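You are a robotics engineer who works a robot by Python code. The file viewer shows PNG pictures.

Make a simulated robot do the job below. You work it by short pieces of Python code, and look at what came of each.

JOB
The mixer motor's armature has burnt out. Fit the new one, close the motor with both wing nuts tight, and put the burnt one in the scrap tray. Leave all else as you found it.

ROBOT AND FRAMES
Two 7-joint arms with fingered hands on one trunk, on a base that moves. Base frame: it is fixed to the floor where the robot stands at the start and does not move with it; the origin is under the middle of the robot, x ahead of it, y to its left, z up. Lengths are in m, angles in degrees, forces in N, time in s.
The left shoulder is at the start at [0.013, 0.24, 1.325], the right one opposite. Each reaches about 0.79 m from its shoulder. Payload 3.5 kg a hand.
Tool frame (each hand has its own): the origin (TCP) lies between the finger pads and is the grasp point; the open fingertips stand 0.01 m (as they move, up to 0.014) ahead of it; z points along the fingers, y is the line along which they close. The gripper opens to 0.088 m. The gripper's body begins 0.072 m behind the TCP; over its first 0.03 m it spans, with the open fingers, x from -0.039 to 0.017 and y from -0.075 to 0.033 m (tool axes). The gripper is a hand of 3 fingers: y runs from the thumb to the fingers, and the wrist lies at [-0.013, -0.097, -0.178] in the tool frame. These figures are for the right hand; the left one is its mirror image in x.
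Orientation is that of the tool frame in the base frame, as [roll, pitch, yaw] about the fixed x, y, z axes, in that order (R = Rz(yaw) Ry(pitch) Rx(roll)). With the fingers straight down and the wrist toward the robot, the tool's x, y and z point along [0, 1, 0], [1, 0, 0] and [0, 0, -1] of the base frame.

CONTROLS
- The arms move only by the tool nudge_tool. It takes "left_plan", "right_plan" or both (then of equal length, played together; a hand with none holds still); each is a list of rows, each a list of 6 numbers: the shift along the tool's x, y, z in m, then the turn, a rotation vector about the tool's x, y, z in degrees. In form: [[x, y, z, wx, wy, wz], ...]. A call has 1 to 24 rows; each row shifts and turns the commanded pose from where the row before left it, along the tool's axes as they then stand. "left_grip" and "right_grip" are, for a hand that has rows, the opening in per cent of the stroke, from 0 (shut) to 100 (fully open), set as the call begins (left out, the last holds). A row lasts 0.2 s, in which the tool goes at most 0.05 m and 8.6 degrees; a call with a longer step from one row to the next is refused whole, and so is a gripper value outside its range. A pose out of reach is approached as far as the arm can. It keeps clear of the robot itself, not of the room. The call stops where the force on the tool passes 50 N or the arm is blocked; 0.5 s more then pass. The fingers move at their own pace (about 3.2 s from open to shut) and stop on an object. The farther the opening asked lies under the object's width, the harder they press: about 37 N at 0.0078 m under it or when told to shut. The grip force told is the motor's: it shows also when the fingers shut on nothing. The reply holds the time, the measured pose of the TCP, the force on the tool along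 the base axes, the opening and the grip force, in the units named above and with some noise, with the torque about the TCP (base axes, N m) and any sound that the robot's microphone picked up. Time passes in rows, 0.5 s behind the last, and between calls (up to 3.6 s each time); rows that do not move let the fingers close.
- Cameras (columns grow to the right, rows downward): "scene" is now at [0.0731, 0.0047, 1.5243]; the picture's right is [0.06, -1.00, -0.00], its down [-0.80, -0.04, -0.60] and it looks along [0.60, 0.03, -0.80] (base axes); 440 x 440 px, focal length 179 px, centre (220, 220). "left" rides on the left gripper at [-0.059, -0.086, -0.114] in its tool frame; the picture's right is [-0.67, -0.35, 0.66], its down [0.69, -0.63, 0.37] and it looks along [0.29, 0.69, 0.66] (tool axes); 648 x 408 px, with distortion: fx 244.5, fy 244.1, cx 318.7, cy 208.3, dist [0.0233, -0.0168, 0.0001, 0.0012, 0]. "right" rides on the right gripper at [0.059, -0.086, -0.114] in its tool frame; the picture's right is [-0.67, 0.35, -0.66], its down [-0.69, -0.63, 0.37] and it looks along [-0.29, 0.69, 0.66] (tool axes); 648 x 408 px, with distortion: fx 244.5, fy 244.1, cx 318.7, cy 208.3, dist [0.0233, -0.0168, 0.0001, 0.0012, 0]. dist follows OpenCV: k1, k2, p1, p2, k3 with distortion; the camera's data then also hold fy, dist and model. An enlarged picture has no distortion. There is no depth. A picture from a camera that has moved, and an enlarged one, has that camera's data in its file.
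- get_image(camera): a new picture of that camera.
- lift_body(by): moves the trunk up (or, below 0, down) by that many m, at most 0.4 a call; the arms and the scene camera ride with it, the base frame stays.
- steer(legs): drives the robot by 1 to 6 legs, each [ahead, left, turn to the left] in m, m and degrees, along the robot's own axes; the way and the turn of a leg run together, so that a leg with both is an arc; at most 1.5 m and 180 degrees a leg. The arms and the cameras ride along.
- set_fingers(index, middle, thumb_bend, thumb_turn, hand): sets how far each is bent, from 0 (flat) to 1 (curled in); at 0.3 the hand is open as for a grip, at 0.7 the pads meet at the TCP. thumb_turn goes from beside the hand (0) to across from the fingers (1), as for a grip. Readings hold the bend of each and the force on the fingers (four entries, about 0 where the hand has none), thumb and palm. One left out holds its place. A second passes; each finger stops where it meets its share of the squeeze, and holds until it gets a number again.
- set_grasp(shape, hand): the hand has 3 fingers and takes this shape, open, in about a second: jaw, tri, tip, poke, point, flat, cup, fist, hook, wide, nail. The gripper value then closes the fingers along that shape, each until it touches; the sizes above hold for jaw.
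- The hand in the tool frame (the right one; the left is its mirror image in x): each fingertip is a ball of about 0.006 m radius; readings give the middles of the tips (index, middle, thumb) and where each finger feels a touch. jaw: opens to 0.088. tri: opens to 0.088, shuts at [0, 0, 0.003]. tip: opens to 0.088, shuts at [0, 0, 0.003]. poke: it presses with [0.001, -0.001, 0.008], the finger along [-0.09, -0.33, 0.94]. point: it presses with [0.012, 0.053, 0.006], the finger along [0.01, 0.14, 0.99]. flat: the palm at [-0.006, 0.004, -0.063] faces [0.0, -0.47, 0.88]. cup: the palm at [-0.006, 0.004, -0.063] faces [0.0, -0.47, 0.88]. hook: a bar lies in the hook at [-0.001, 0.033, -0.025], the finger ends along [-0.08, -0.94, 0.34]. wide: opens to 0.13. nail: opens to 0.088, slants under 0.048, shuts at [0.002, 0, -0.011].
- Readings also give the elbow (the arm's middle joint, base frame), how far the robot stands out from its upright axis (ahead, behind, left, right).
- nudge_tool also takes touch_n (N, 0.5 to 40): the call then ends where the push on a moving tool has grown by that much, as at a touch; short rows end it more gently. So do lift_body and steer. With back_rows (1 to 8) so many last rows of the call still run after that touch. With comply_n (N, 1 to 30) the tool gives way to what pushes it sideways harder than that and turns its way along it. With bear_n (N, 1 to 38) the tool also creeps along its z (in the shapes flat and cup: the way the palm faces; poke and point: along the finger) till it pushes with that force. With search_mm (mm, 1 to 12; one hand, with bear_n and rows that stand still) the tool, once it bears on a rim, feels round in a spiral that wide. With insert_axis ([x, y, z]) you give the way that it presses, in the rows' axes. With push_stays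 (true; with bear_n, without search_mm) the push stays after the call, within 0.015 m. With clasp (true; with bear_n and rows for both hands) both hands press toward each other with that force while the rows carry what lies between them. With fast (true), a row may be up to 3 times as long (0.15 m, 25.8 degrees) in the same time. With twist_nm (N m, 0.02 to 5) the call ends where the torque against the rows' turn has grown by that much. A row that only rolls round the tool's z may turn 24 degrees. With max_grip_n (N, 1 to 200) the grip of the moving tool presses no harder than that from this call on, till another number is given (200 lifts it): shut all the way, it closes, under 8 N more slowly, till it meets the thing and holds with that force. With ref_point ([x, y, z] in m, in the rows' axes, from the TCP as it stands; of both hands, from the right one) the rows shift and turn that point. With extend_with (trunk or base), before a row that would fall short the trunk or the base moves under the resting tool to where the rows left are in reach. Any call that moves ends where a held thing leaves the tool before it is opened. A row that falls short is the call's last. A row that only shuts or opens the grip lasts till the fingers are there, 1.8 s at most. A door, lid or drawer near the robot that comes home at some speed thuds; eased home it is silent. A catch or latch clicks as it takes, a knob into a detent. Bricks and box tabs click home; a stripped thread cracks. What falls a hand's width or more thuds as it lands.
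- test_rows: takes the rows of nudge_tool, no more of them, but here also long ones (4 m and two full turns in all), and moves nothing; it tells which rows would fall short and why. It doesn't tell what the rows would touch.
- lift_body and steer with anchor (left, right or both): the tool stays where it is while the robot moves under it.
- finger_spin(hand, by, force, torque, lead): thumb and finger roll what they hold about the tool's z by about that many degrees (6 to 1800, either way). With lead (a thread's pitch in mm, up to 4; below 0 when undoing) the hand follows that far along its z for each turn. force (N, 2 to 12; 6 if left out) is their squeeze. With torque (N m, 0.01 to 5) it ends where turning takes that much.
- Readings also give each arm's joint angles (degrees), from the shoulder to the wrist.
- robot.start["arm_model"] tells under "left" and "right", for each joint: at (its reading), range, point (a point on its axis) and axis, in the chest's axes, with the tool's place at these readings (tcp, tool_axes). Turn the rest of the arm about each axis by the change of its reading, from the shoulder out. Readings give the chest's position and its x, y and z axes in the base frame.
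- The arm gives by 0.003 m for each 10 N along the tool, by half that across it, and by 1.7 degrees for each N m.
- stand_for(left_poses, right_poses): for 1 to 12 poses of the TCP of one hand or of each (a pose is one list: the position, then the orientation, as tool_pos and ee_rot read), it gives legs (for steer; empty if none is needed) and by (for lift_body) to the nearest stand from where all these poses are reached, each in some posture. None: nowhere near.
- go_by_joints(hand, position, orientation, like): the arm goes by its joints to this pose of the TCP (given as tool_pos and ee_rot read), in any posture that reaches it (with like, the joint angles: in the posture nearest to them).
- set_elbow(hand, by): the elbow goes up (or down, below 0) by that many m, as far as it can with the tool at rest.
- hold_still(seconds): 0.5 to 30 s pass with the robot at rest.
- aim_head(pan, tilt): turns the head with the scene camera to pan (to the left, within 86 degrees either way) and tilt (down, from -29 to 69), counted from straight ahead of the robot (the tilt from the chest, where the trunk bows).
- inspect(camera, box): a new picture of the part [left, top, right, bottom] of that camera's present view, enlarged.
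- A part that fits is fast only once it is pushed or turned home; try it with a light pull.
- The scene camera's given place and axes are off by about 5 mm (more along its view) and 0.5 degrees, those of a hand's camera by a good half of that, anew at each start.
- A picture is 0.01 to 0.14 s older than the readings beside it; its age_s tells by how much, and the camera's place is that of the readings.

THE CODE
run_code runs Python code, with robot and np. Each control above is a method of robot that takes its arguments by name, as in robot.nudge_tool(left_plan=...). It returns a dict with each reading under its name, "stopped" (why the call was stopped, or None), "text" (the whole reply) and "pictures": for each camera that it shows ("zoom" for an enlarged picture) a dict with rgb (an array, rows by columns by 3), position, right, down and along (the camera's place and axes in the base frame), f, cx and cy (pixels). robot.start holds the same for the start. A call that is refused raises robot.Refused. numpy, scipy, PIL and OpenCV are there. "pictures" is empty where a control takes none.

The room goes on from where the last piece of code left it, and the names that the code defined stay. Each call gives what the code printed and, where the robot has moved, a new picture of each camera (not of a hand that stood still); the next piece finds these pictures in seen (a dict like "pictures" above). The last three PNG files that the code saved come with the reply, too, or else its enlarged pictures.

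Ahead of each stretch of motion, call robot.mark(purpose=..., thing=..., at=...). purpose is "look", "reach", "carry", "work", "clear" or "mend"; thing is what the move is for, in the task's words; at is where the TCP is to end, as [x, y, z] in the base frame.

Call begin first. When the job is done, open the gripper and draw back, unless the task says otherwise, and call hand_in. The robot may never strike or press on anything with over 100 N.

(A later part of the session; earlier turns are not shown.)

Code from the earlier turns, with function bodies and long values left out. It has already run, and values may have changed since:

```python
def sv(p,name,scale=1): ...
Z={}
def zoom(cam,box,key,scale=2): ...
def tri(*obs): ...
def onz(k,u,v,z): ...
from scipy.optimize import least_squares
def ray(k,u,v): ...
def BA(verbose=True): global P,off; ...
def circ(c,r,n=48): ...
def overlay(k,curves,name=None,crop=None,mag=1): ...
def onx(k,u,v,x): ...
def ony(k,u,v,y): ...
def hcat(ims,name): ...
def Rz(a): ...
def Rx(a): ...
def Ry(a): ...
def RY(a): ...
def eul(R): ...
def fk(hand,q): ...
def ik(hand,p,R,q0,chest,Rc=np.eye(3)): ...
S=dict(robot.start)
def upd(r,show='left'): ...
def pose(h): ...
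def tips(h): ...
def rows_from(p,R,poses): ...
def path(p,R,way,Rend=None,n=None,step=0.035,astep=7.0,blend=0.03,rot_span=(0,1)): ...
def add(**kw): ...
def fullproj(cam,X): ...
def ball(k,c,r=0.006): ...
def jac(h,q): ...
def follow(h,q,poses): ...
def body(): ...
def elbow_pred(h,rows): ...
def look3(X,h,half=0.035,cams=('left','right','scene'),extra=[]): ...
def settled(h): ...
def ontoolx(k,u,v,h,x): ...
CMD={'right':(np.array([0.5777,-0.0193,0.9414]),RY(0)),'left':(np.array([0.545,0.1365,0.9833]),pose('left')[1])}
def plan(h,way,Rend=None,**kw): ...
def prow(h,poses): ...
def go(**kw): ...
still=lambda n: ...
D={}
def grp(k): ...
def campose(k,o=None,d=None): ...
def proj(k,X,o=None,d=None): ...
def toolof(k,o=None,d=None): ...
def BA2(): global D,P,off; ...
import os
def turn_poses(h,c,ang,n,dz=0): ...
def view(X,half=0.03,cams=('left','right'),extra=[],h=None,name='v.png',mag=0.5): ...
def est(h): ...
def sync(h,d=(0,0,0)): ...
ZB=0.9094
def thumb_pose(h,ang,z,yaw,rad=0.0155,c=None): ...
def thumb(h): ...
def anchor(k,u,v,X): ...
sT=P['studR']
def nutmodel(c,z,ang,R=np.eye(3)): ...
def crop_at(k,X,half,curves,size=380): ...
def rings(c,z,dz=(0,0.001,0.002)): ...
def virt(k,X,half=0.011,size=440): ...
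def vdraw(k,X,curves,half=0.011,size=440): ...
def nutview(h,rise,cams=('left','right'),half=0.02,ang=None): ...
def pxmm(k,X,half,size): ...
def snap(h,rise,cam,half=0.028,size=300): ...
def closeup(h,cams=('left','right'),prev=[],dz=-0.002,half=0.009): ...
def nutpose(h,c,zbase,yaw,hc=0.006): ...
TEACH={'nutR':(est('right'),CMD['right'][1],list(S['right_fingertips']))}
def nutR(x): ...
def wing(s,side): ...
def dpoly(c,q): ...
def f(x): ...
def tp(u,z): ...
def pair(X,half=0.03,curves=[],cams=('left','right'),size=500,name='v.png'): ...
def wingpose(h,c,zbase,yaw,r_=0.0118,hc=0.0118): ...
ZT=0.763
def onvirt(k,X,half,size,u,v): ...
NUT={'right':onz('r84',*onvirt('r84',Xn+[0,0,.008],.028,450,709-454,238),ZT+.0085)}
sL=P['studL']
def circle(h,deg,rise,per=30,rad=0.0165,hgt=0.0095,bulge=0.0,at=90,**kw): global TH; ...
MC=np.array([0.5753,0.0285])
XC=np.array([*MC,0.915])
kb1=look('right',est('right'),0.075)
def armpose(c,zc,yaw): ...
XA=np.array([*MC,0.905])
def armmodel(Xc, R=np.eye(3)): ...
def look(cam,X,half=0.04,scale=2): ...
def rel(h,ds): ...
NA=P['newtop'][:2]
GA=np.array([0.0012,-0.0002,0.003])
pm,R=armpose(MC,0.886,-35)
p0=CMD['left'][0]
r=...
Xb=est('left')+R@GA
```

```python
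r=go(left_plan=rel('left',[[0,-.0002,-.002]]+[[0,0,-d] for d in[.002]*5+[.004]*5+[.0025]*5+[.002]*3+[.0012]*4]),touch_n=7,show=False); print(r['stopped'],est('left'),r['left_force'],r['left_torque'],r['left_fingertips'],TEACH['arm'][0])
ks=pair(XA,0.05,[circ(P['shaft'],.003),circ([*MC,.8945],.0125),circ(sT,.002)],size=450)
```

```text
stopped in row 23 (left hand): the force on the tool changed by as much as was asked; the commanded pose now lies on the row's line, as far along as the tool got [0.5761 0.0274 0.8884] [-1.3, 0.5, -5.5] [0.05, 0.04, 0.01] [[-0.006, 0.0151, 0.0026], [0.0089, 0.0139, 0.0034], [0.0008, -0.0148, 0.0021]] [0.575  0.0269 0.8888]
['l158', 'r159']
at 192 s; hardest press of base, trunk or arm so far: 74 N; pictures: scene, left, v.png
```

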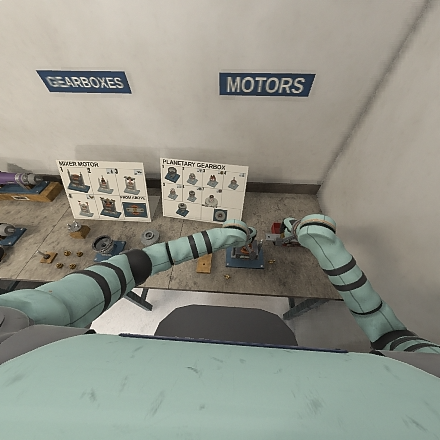

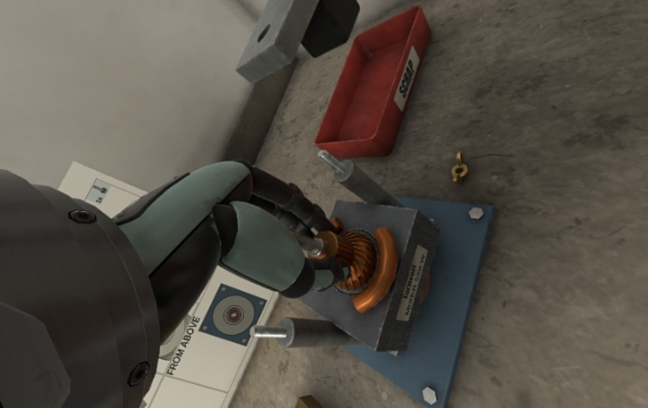

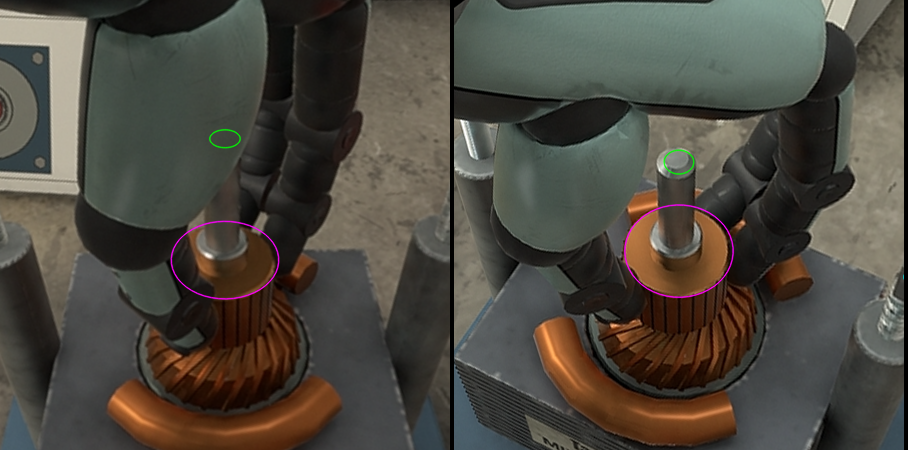

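```python
robot.mark(purpose='work',thing='new armature',at=[0.5755,0.0274,0.888])
CMD['left']=(est('left'),RY(-35))
r=go(left_plan=rel('left',[[-.0002,0,-.0017]]*2),show=False); print(est('left'),r['left_force'])
robot.mark(purpose='clear',thing='new armature',at=[0.595,0.17,0.985])
r=go(left_plan=rel('left',[[0,0,.001]])+still(2),left_grip=46,show=False); print(r['left_opening'],r['left_force'],r['left_finger forces'])
sync('left'); p0=CMD['left'][0]
r=go(left_plan=plan('left',[[p0[0],p0[1],0.98],[0.595,0.17,0.985]],RY(-45),step=0.028,blend=0.035,rot_span=(0.4,1)))
ks=pair(XA,0.045,[circ(P['shaft'],.003),circ([*MC,.8945],.0125),circ(sT,.002),circ(sL,.002)],size=450)
kb2=look('right',settled('right')[0],0.075); os.remove(kb2+'.png'); hcat([Z[kb1]['rgb'],Z[kb2]['rgb']],'a.png'); print(S['right_fingertips'],S['right_finger forces'])
```

```text
[0.576  0.0275 0.889 ] [-0.1, -0.3, 3.6]
0.0333 [1.1, -0.2, -0.6] [0.1, 0.0, 0.0, 0.0, 0.1, 0.1]
t 197.4 stopped: None
  left {'tool_pos': [0.5962, 0.1678, 0.9879], 'ee_rot': [179.9, 0.2, 45.3], 'force': [-0.1, -0.2, -0.4], 'torque': [0.0, 0.01, -0.01], 'opening': 0.0403, 'grip_force': 0.0, 'finger forces': [0.0, 0.0, 0.0, 0.1, 0.0, 0.0], 'fingertips': [[-0.0067, 0.0258, 0.0029], [0.0085, 0.0263, 0.0032], [0.0003, -0.0278, 0.0021]]}
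  extra {'right_touch': [[0.004, 0.0131, 0.0041], [-0.0092, 0.0132, 0.0033], [-0.0003, -0.0146, 0.002]], "left joints allow a turn about the tool's z of": [250.0, -90.0]}
  elbows [0.2377, -0.2603, 1.0633] [0.3701, 0.4797, 1.1418] base [0.1484, 0.1095, 0.0] right edge y -0.329 chest [0.1217, 0.1082, 1.3222]
  cmd [0.595 0.17  0.985] [180.   0.  45.] read-cmd mm [ 1.2 -2.2  2.9] cam-cmd [ 0.9 -2.7  2.3]
['l160', 'r161']
[[0.0047, 0.0164, 0.0032], [-0.0085, 0.0172, 0.0038], [-0.0003, -0.0186, 0.0016]] [5.1, 3.8, 0.0, 0.0, 8.9, 0.0]
at 197 s; hardest press of base, trunk or arm so far: 74 N; pictures: scene, left, v.png, a.png
```

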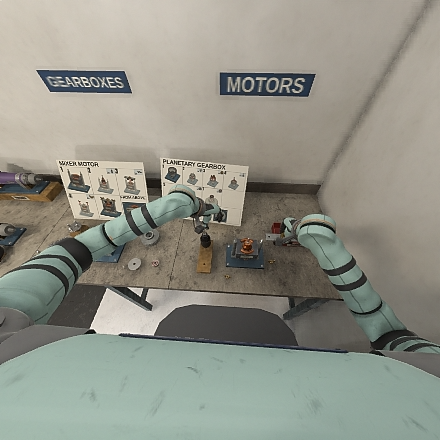

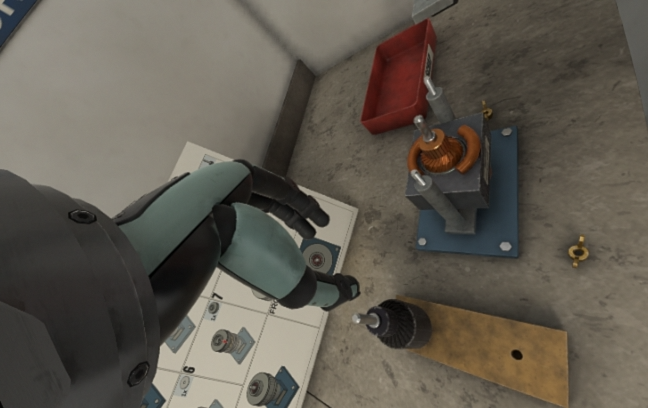

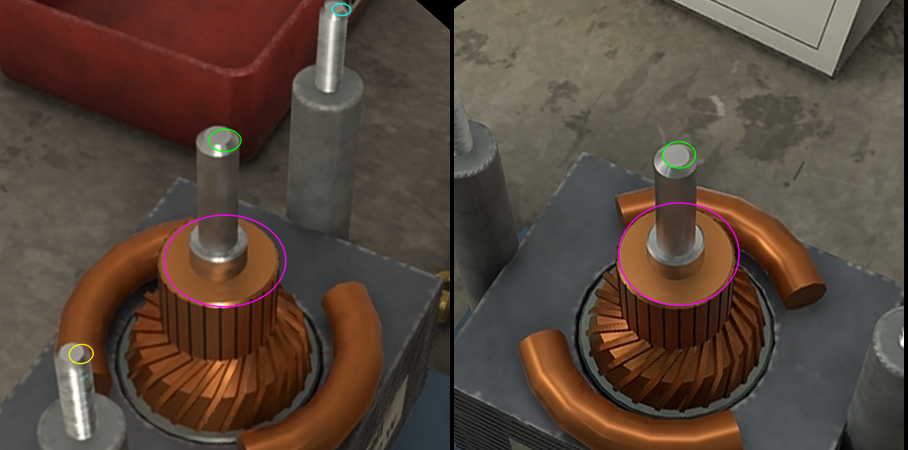

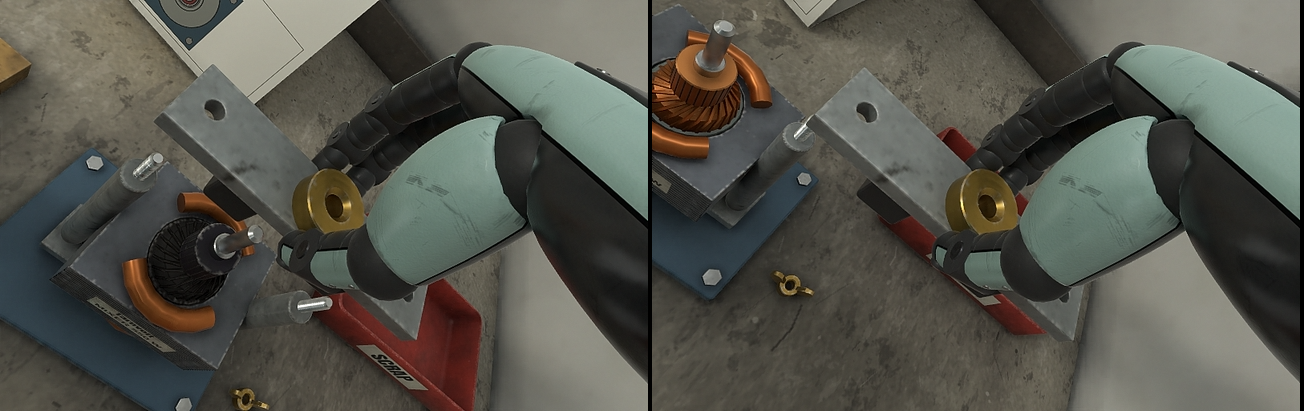

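```python
robot.mark(purpose='carry',thing='bridge of the motor',at=[0.5762,0.0285,0.909])
sync('right')
r=go(right_plan=plan('right',[[0.5765,0.0285,0.982],[0.5765,0.0285,0.941]],RY(0),step=0.022,blend=0.014),show=False); print(est('right'),r['stopped'],r['right_fingertips'],TEACH['bridge10'][0])
def bridgemodel(dz,dx=0,dy=0,yaw=0,tx=0,ty=0):
    Rb=Rz(yaw)@Rx(tx)@Ry(ty); o=np.array([0.5750+dx,0.0285+dy,ZB+dz])
    cs=[np.array([[-.0139,.0624,0],[.0139,.0624,0],[.0139,-.0624,0],[-.0139,-.0624,0],[-.0139,.0624,0]]),circ([0,.0518,0],.0037),circ([0,-.0518,0],.0037),circ([0,0,.0085],.0057),circ([0,0,.0083],.0128)]
    return [o+c@Rb.T for c in cs]
dz=est('right')[2]-0.909
ks=[look(c,[*MC,0.93],0.085) for c in('left','right')]
for k in ks: overlay(k,bridgemodel(dz)+[circ(sL,.002),circ(sT,.002)],k+'.png')
print(ks,dz)
```

```text
[0.5775 0.0264 0.9421] None [[0.0039, 0.0175, 0.0039], [-0.0085, 0.0172, 0.0038], [-0.0003, -0.0186, 0.0016]] [0.5767 0.0283 0.9183]
['l163', 'r164'] 0.033126561407995414
at 200 s; hardest press of base, trunk or arm so far: 74 N; pictures: scene, right, l163.png, r164.png
```

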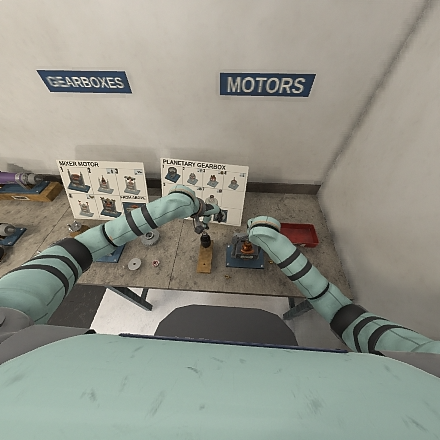

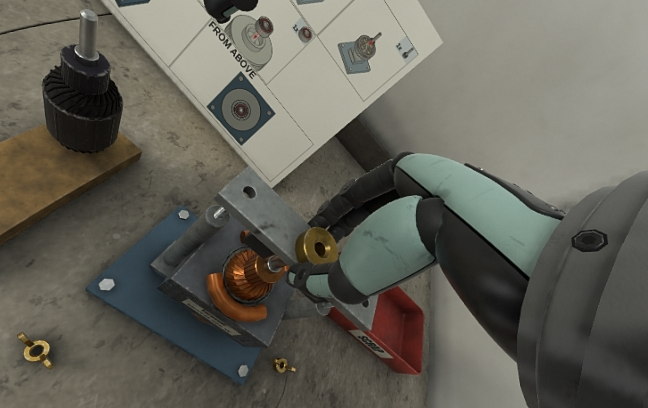

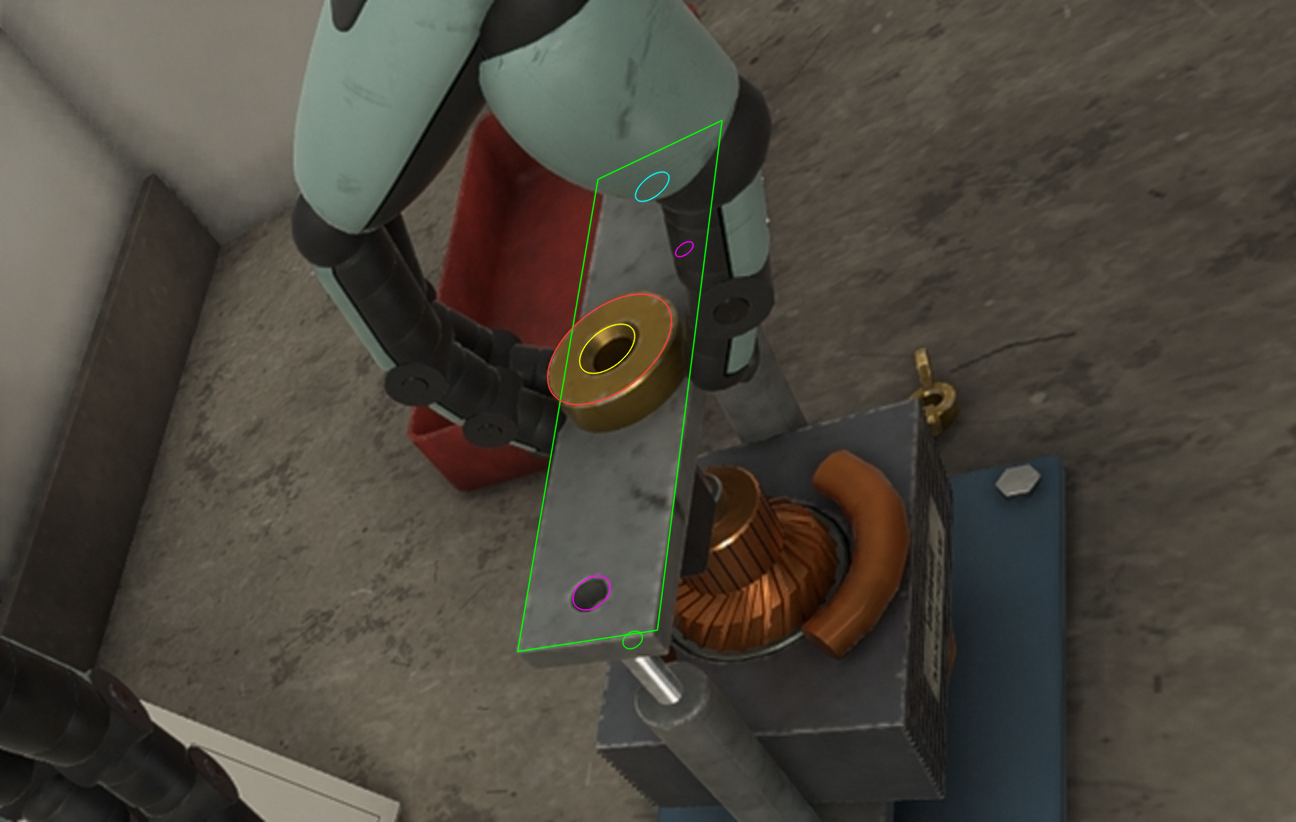

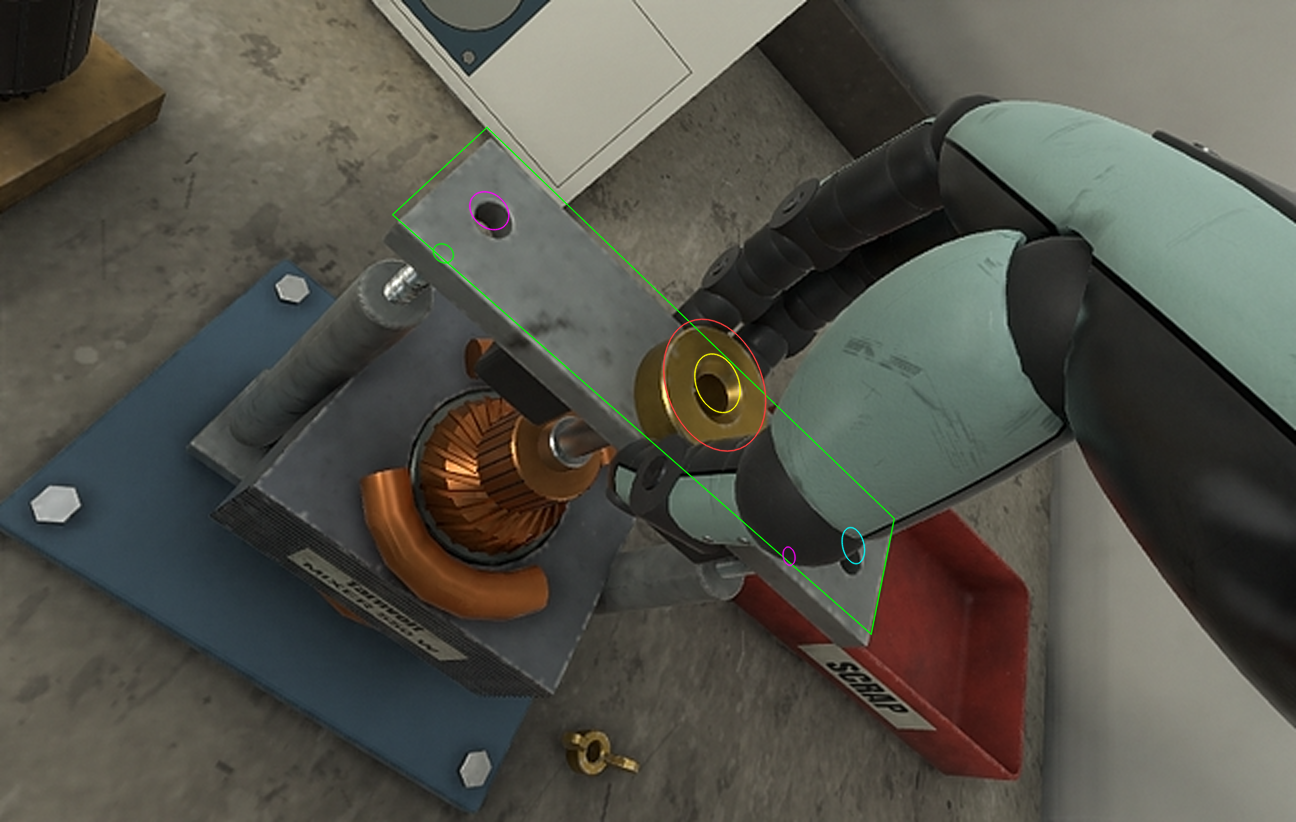

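```python
def pnp(k,obs):
    g=grp(k); sg=np.array([.0012]*3+[np.radians(.12)]*3); Xs=np.array([P[n] if isinstance(n,str) else n for n,_ in obs]); uv=np.array([q for _,q in obs])
    s=least_squares(lambda x: np.r_[((proj(k,Xs,None,{g:x})-uv)/1.5).ravel(),x/sg],np.zeros(6),x_scale=1e-3,loss='soft_l1'); D[g]=s.x
    print(k,(s.x[:3]*1000).round(1),np.degrees(s.x[3:]).round(2),'res',(s.fun[:-6]*1.5).round(1))
pnp('l163',[('boltFR',(1017,480)),('statFR',(921,399)),('statFL',(903,724)),([0.6110,0.0733,0.8613],(596,746))])
pnp('r164',[('boltFL',(55,503)),('boltBL',(293,289)),('boltFR',(477,768)),('statFL',(243,492)),('statFR',(553,692)),('cardcorner',(691,73))])
BP={'BL':[.0139,.0624,0],'FL':[-.0139,.0624,0],'FR':[-.0139,-.0624,0],'BR':[.0139,-.0624,0],'hL':[0,.0518,0],'hR':[0,-.0518,0],'c':[0,0,.0085]}
def fitbridge(obs):
    def f(x):
        Rb=Rz(x[3])@Rx(x[4])@Ry(x[5]); o=np.array([0.5749,0.0285,ZB])+x[:3]/1000
        return np.concatenate([proj(k,o+Rb@BP[n])-q for k,n,q in obs])
    s=least_squares(f,np.zeros(6)); print('dx dy dz yaw tx ty',s.x.round(2),'res',s.fun.round(1)); return s.x
xb=fitbridge([('l163','BL',(517,651)),('l163','FL',(657,630)),('l163','hL',(590,594)),('l163','c',(608,349)),('r164','BL',(491,136)),('r164','FL',(397,221)),('r164','hL',(493,219)),('r164','c',(718,390)),('r164','FR',(868,641)),('r164','BR',(893,528))])
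```

```text
l163 [-0.3 -0.9 -0.8] [-0.01  0.01 -0.07] res [ 0.7  0.7 -2.9 -1.   1.2 -0.9 -0.4  1.3]
r164 [ 1.3 -0.3 -0.5] [-0.05  0.01  0.11] res [ 0.1  0.5 -0.3 -1.  -1.3  1.   8.5 -5.6 -0.6  2.3  0.1 -0.4]
dx dy dz yaw tx ty [ 0.19 -1.94 32.69 -0.86 -0.28  0.06] res [-0.3 -1.5 -3.   0.3 -0.1 -1.8  0.5  0.1 -0.9  0.8 -0.7  1.2 -1.1 -0.4
 -1.6 -0.2  0.7  0.6 -0.2 -1.4]
at 200 s; hardest press of base, trunk or arm so far: 74 N; pictures: none, as the robot has not moved
```

```python
p0,R0_=CMD['right']; Rn=Rz(0.95)@Rx(0.25)@R0_
ps=[(p0+[0,.0011,-.001],Rz(.5)@R0_),(p0+[0,.0020,-.0025],Rn)]+[(p0+[0,.0020,-z],Rn) for z in(.004,.0055,.007,.0085,.0097)]
r=go(right_plan=prow('right',ps),touch_n=4,show=False); print(r['stopped'],est('right'),r['right_force'],r['right_fingertips'])
dz=est('right')[2]-0.9094
ks=[look(c,[*MC,0.925],0.075) for c in('left','right')]
for k in ks: overlay(k,bridgemodel(dz)+[circ(sL,.002),circ(sT,.002)]+[circ(P[n],.004) for n in('boltFL','boltFR','boltBL')],k+'.png')
os.remove(ks[0]+'.png'); print(ks,dz)
```

```text
None [0.5773 0.0292 0.9335] [0.0, 0.0, -1.4] [[0.0039, 0.0175, 0.0039], [-0.0093, 0.0171, 0.0033], [-0.0003, -0.0186, 0.0016]]
['l165', 'r166'] 0.02414864868896416
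at 202 s; hardest press of base, trunk or arm so far: 74 N; pictures: scene, right, r166.png
```

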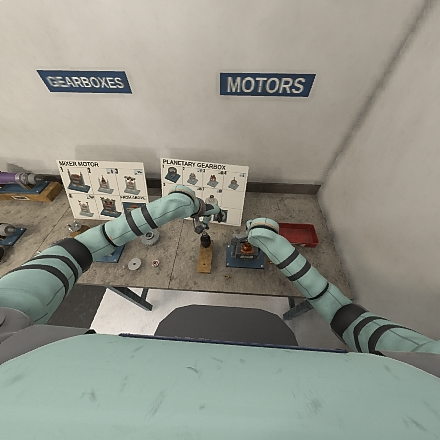

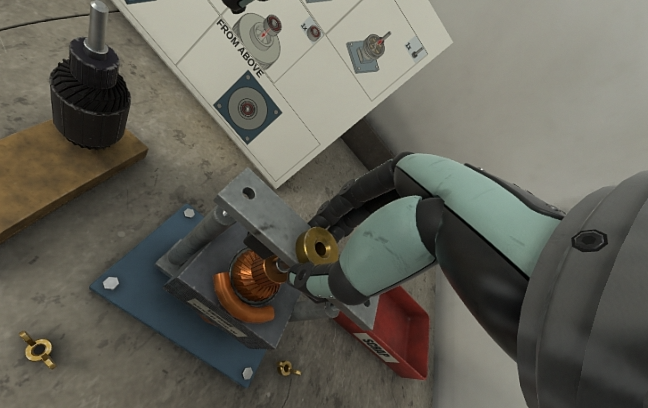

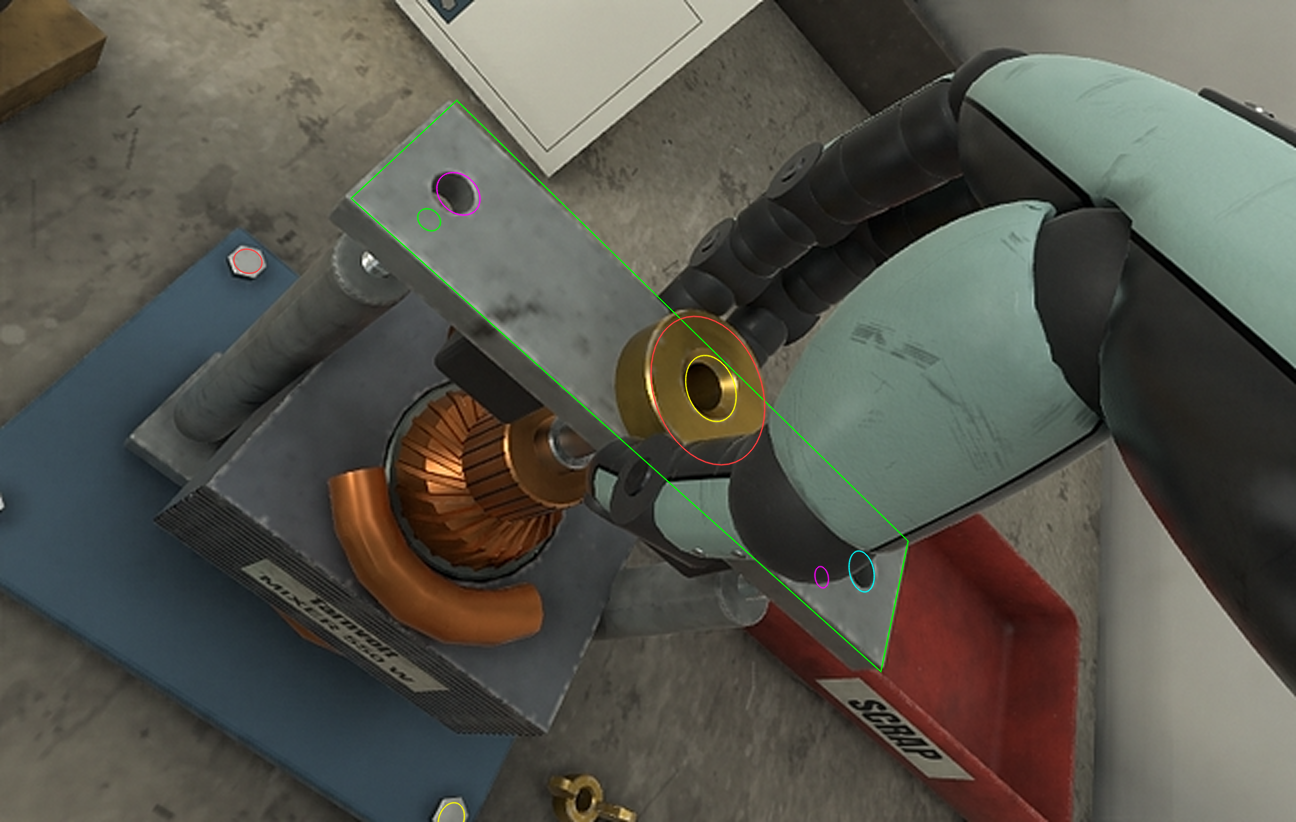

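```python
r=go(right_plan=rel('right',[[0,-.0002,-.0015]]+[[0,0,-d] for d in[.0015]*3+[.0025]*6+[.0015]*4]),touch_n=5,show=False); print(r['stopped'],est('right'),r['right_force'],r['right_fingertips'],TEACH['bridge'][0])
ks=pair(XC,0.075,bridgemodel(0)+[circ(sL,.002),circ(P['shaft'],.003)],size=560)
```

```text
stopped in row 14 (right hand): the force on the tool changed by as much as was asked; the commanded pose now lies on the row's line, as far along as the tool got [0.5773 0.0294 0.9093] [2.2, -0.8, 0.8] [[0.0038, 0.0158, 0.0039], [-0.0093, 0.0171, 0.0033], [-0.0003, -0.0186, 0.0016]] [0.5757 0.0284 0.9081]
['l167', 'r168']
at 206 s; hardest press of base, trunk or arm so far: 74 N; pictures: scene, right, v.png
```

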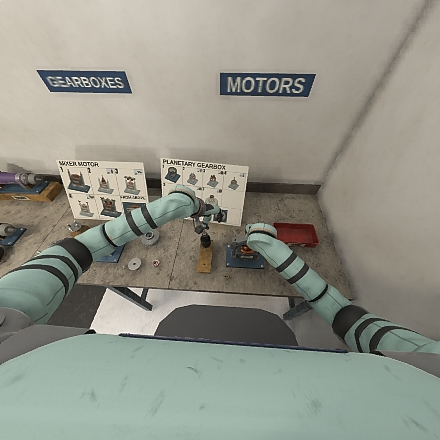

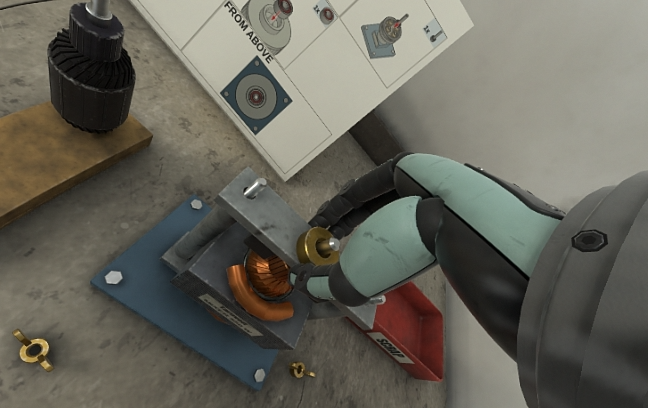

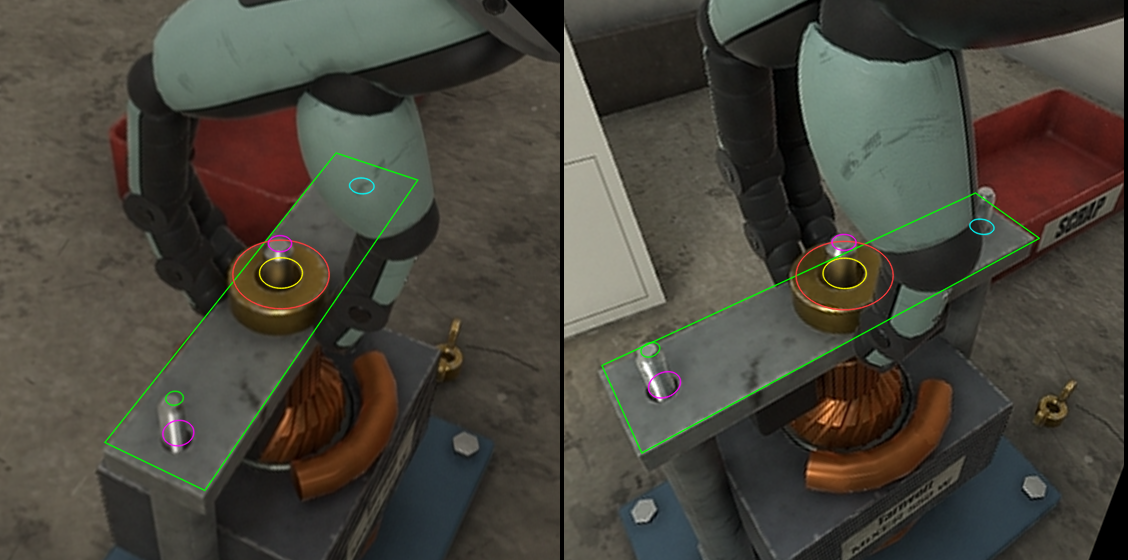

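```python
CMD['right']=(est('right'),RY(0.5))
r=go(right_plan=rel('right',[[0.0003,0,-.002]]),show=False); print(r['right_force'])
robot.mark(purpose='clear',thing='bridge of the motor',at=[0.575,0.02,0.96])
r=go(right_plan=rel('right',[[0,0,.001]])+still(1),right_grip=50,show=False); print(r['right_opening'],r['right_finger forces'])
sync('right'); p0=CMD['right'][0]
r=go(right_plan=plan('right',[[p0[0],p0[1],0.958],[0.568,-0.02,0.96]],RY(0),n=6,blend=0.02),show=False)
upd(robot.set_grasp(shape='tip',hand='right'),None)
Xn=np.array([*NUT['right'][:2],ZT])
ks=pair(Xn+[0,0,.008],0.028,nutmodel(Xn,ZT,98),cams=('right','left'),size=400)
```

```text
[-0.2, -0.9, 1.8]
0.0296 [0.1, 0.1, 0.0, 0.1, 0.0, 0.0]
['r169', 'l170']
at 210 s; hardest press of base, trunk or arm so far: 74 N; pictures: scene, right, v.png
```

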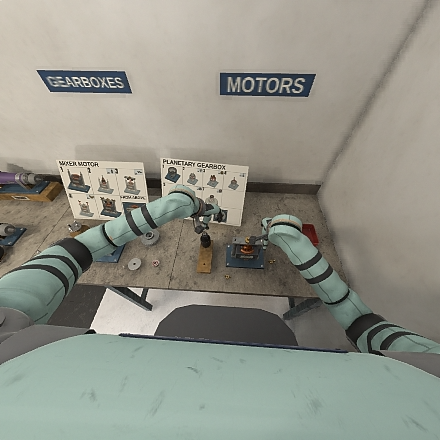

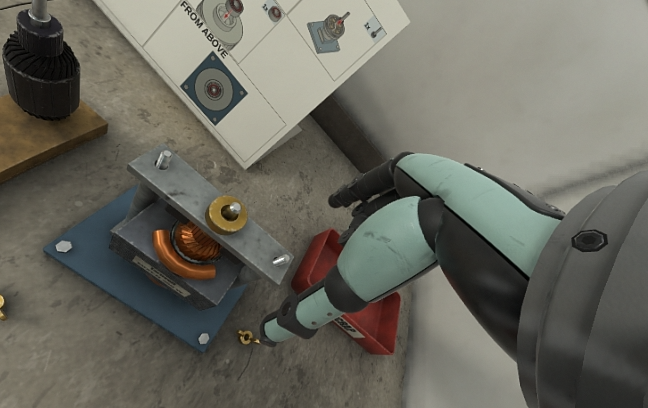

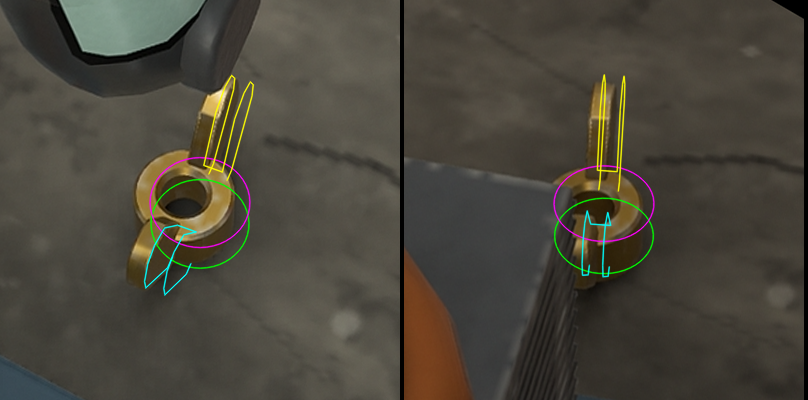

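```python
cN=np.array([0.5556,-0.0893]); p,R=wingpose('right',cN,ZT,8,r_=0.0116,hc=0.0115)
robot.mark(purpose='reach',thing='right wing nut',at=[float(v) for v in p])
sync('right'); rp=plan('right',[[p[0],p[1],0.955],p+[0,0,.004]],R,n=12,rot_span=(0.5,1)); print(elbow_pred('right',rp)[0][:,1].min())
r=go(right_plan=rp,right_grip=22)
ks=pair(np.array([*cN,ZT+.01]),0.025,nutmodel(cN,ZT,99)+[ball('r169',t) for t in []],cams=('right','left'),size=420)
```

```text
-0.2754309367225063
Traceback (most recent call last):
  File "code97", line 5, in <module>
    r=go(right_plan=rp,right_grip=22)
  File "code21", line 9, in go
    r=_go(**kw)
  File "code18", line 15, in go
    assert e[:,1].min()>-0.265,('elbow',e[:,1].min())
           ^^^^^^^^^^^^^^^^^^^
AssertionError: ('elbow', np.float64(-0.2754309367225063))
at 210 s; hardest press of base, trunk or arm so far: 74 N; pictures: none, as the robot has not moved
```

```python
R=RY(3); p=p+[0,0,0]
rp=plan('right',[[p[0]+.003,p[1]+.006,0.945],p+[0,0,.004]],R,n=12,rot_span=(0.6,1),blend=0.035); print(elbow_pred('right',rp)[0][:,1].min())
r=go(right_plan=rp,right_grip=22)
ks=pair(np.array([*cN,ZT+.01]),0.025,nutmodel(cN,ZT,99),cams=('right','left'),size=420)
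```

```text
-0.2719647794120343
Traceback (most recent call last):
  File "code98", line 4, in <module>
    r=go(right_plan=rp,right_grip=22)
  File "code21", line 9, in go
    r=_go(**kw)
  File "code18", line 15, in go
    assert e[:,1].min()>-0.265,('elbow',e[:,1].min())
           ^^^^^^^^^^^^^^^^^^^
AssertionError: ('elbow', np.float64(-0.2719647794120343))
at 210 s; hardest press of base, trunk or arm so far: 74 N; pictures: none, as the robot has not moved
```

```python
def _go(show=True,check=True,**kw):
    if 'right_plan' in kw:
        e,_=elbow_pred('right',kw['right_plan'])
        assert e[:,1].min()>-0.278,('elbow',e[:,1].min())
    if check:
        t=robot.test_rows(**{k:v for k,v in kw.items() if k.endswith('_plan')})['text']
        assert t.startswith('every row'),t
    hs=[h for h in('left','right') if h+'_plan' in kw]
    r=robot.nudge_tool(**kw); upd(r,(hs[0] if len(hs)==1 else 'both') if show else None)
    odd=[l for l in r['text'].split('\n') if not l.startswith(('left','right','time_s','trunk','robot x','stands','chest','head','hardest press of base, trunk or arm so far: 74','stops so far','stopped in'))]
    if odd: print('!!',odd)
    if show: body()
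    return r
r=go(right_plan=rp,right_grip=22,show=False); body(); print(est('right')-p,r['right_fingertips'])
ks=pair(np.array([*cN,ZT+.01]),0.025,nutmodel(cN,ZT,99),cams=('right','left'),size=420)
```

```text
elbows [0.2236, -0.2572, 1.0557] [0.3701, 0.4797, 1.1418] base [0.1484, 0.1095, 0.0] right edge y -0.333 chest [0.1206, 0.1072, 1.3233]
[-0.0024  0.0006  0.0047] [[-0.0001, 0.0155, 0.0031], [-0.0073, -0.0035, -0.0391], [-0.0002, -0.0169, 0.0022]]
['r171', 'l172']
at 213 s; hardest press of base, trunk or arm so far: 74 N; pictures: scene, right, v.png
```

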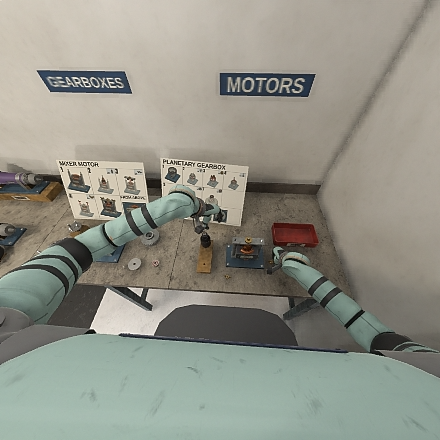

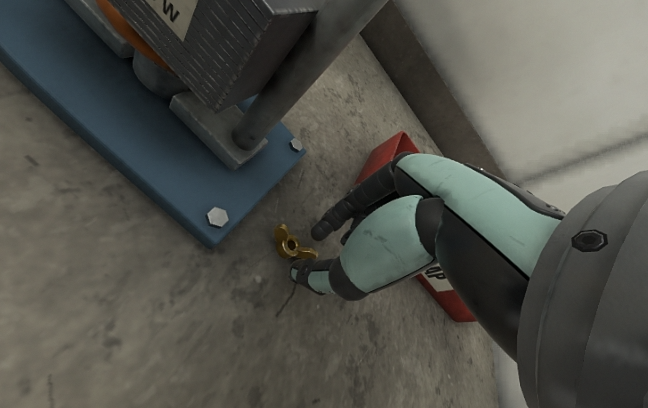

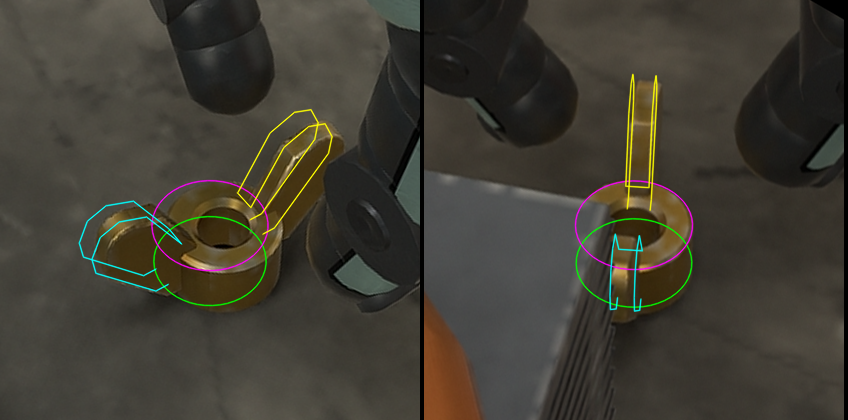

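```python
r=go(right_plan=rel('right',[[.0013,-.0006,-.003],[.001,-.0005,-.0024]]),show=False); print(est('right')-p,r['right_force'])
r=go(right_plan=still(5),right_grip=0,max_grip_n=3,show=False); print(r['right_finger forces'],r['right_fingertips'])
def handnut(h):
    p_,R_=settled(h); R_=CMD[h][1]; sg=1 if h=='right' else -1
    return p_+R_@np.array([sg*0.0118,-0.002,0.0153])
Xn=handnut('right'); im1=vdraw(pair(Xn+[0,0,.008],cams=('right',))[0],Xn+[0,0,.008],nutmodel(Xn,Xn[2],93),0.025,400)
robot.mark(purpose='carry',thing='right wing nut',at=[0.580,-0.034,0.9285])
r=go(right_plan=rel('right',[[0,0,.003],[0,0,.006],[0,0,.008]]),show=False); print(r['stopped'],r['right_finger forces'],r['right_fingertips'])
Xn=handnut('right'); im2=vdraw(pair(Xn+[0,0,.008],cams=('right',))[0],Xn+[0,0,.008],nutmodel(Xn,Xn[2],93),0.025,400); hcat([im1,im2],'v.png')
```

```text
[ 0.0013  0.0011 -0.0013] [0.7, -0.5, -0.2]
[3.1, 0.0, 0.1, 0.1, 3.2, 0.0] [[0.0017, 0.0066, 0.0039], [-0.0071, -0.0026, -0.0439], [0.0, -0.0061, 0.0026]]
['r173']
None [3.0, 0.0, 0.1, 0.0, 2.9, 0.1] [[0.0017, 0.0066, 0.0039], [-0.0071, -0.0026, -0.0439], [0.0, -0.0061, 0.0026]]
['r174']
at 217 s; hardest press of base, trunk or arm so far: 74 N; pictures: scene, right, v.png
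```

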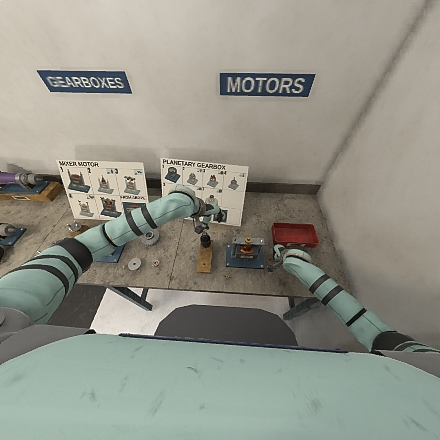

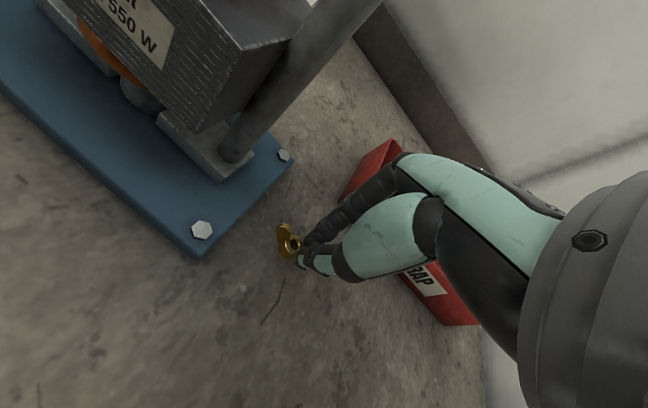

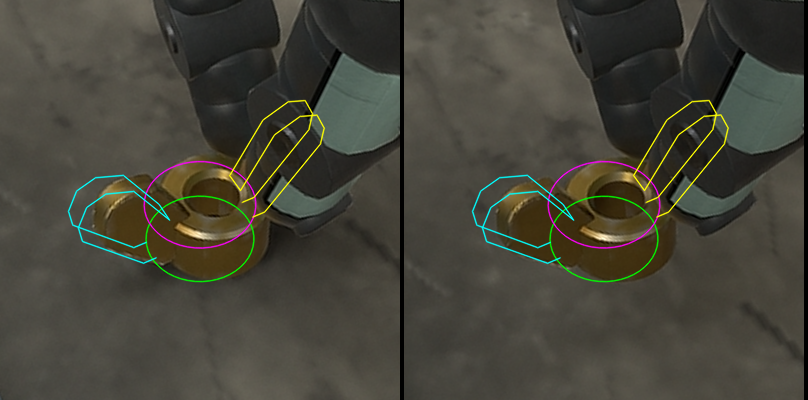

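```python
R=RY(18); p=np.array([sT[0],sT[1],0.9285])-R@np.array([0.0103,-0.0015,0.015])
sync('right'); p0=CMD['right'][0]
rp=plan('right',[[p0[0]+.008,p0[1]+.012,0.957],p+[0,0,.012],p],R,n=14,rot_span=(0.65,1),blend=0.025); print(elbow_pred('right',rp)[0][:,1].min())
r=go(right_plan=rp,show=False); body(); print(r['stopped'],est('right')-p,r['right_finger forces'],r['right_fingertips'])
XS=np.array([sT[0],sT[1],0.926])
ks=pair(XS,0.025,[circ(sT,.002),circ([sT[0],sT[1],ZB],.003)]+nutmodel(sT,0.9285,113),size=560)
```

```text
-0.2792670802279316
Traceback (most recent call last):
  File "code101", line 5, in <module>
    r=go(right_plan=rp,show=False); body(); print(r['stopped'],est('right')-p,r['right_finger forces'],r['right_fingertips'])
  File "code21", line 9, in go
    r=_go(**kw)
  File "code99", line 5, in _go
    assert e[:,1].min()>-0.278,('elbow',e[:,1].min())
           ^^^^^^^^^^^^^^^^^^^
AssertionError: ('elbow', np.float64(-0.2792670802279316))
at 217 s; hardest press of base, trunk or arm so far: 74 N; pictures: none, as the robot has not moved
```

```python
R=RY(12); p=np.array([sT[0],sT[1],0.9285])-R@np.array([0.0103,-0.0015,0.015])
ps=path(*CMD['right'],[[p0[0]+.008,p0[1]+.022,0.957],p+[0,0,.012],p],n=14,blend=0.025)
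yw=np.interp(np.arange(14),[0,6,9,13],[2.5,-3,-2,12]); rp=prow('right',[(q,RY(a)) for (q,_),a in zip(ps,yw)]); print(elbow_pred('right',rp)[0][:,1].min())
r=go(right_plan=rp,show=False); body(); print(r['stopped'],est('right')-p,r['right_finger forces'],r['right_fingertips'])
XS=np.array([sT[0],sT[1],0.926])
ks=pair(XS,0.025,[circ(sT,.002),circ([sT[0],sT[1],ZB],.003)]+nutmodel(sT,0.9285,107),size=560)
```

```text
-0.25991593437862853
  elbows [0.2624, -0.25, 1.0668] [0.3673, 0.4818, 1.1398] base [0.1484, 0.1095, 0.0] right edge y -0.321 chest [0.1209, 0.1073, 1.3234]
None [-0.0013 -0.0036  0.0015] [3.0, 0.0, 0.0, 0.0, 3.1, 0.1] [[0.0017, 0.0066, 0.0039], [-0.0071, -0.0026, -0.0439], [0.0, -0.0061, 0.0026]]
['l175', 'r176']
at 220 s; hardest press of base, trunk or arm so far: 74 N; pictures: scene, right, v.png
```

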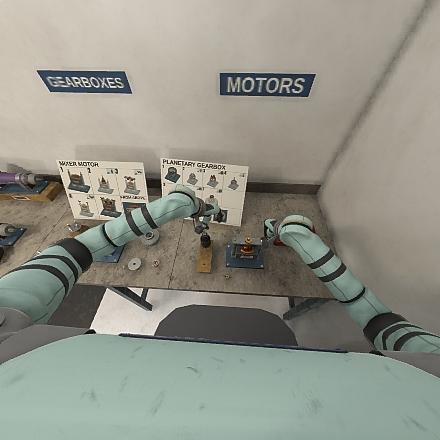

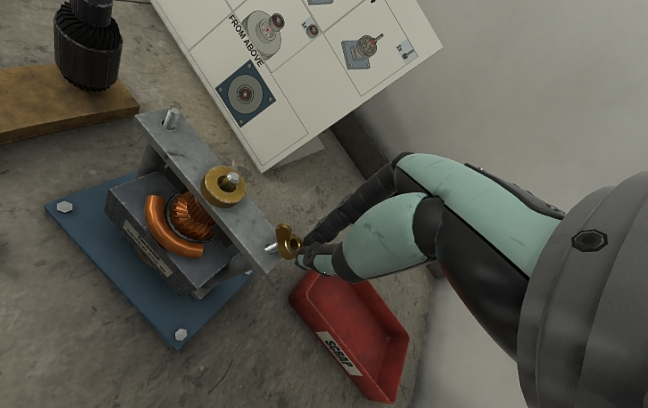

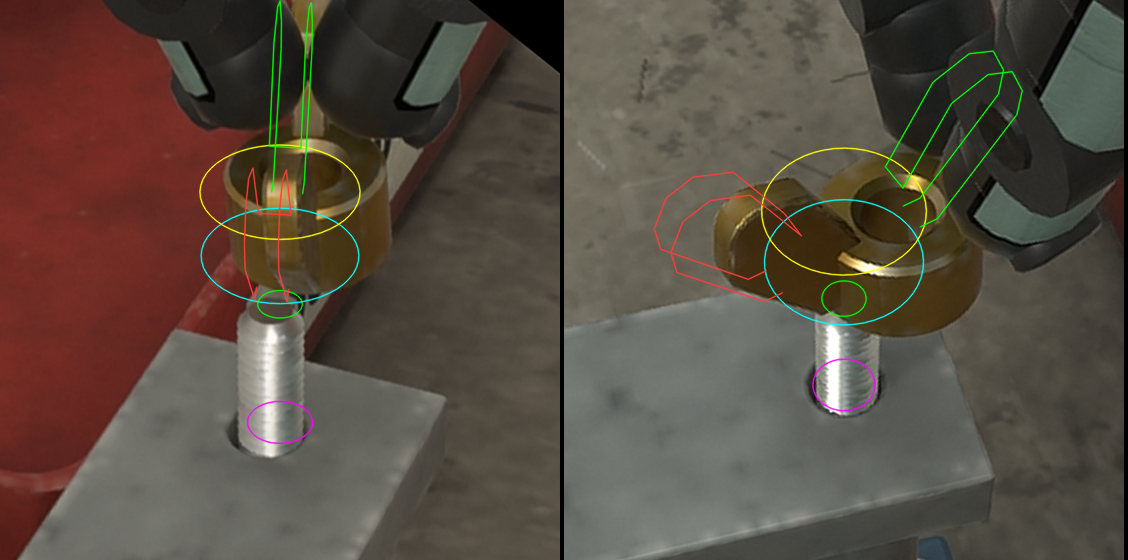

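```python
def lateral(ks,X,offs_mm):
    A=[]
    for k in ks:
        d=np.array(X)-campose(k)[0]; rt=np.cross(d,[0,0,1]); A.append(rt[:2]/np.linalg.norm(rt))
    return np.linalg.lstsq(np.array(A),np.array(offs_mm)/1000,rcond=None)[0]
d=lateral(ks,XS,[3.4,4.9]); print(d)
r=go(right_plan=rel('right',[[-d[0]/2,-d[1]/2,-.002]]*2),show=False); print(est('right')-p,r['right_fingertips'])
ks=pair(XS,0.025,[circ(sT,.002)],size=560)
```

```text
[-0.0018 -0.0046]
[ 0.0008  0.0017 -0.0039] [[0.0017, 0.0066, 0.0039], [-0.0071, -0.0026, -0.0439], [0.0, -0.0061, 0.0026]]
['l177', 'r178']
at 221 s; hardest press of base, trunk or arm so far: 74 N; pictures: scene, right, v.png
```

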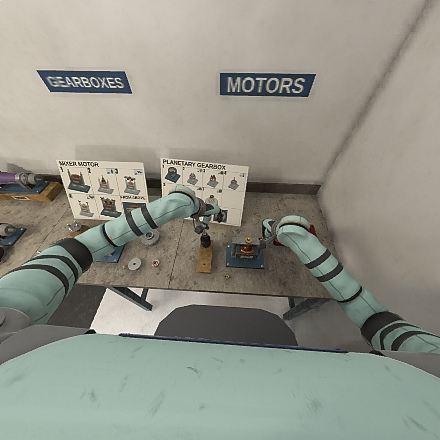

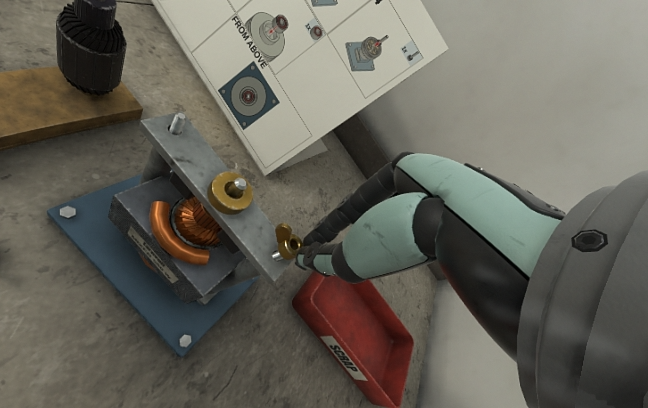

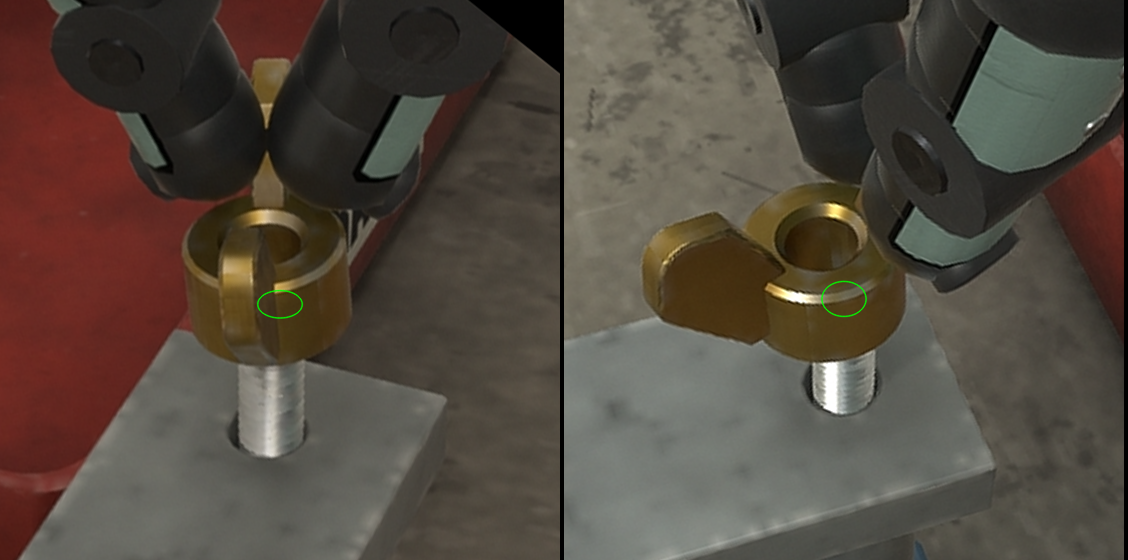

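```python
d=lateral(ks,XS,[0,-1.6])*0.8; print(d)
r=go(right_plan=rel('right',[[-d[0],-d[1],-.0003]]+[[0,0,-.0012]]*2+[[0,0,-.0018]]*2),touch_n=3,show=False); print(r['stopped'],est('right')-p,r['right_finger forces'],r['right_fingertips'])
ks=pair(XS,0.025,[circ(sT,.002)],size=450)
```

```text
[-0.0006  0.0016]
None [ 0.0015  0.0013 -0.0101] [3.0, 0.0, 0.0, 0.0, 3.1, 0.0] [[0.0017, 0.0066, 0.0039], [-0.0071, -0.0026, -0.0439], [0.0, -0.0061, 0.0026]]
['l179', 'r180']
at 222 s; hardest press of base, trunk or arm so far: 74 N; pictures: scene, right, v.png
```

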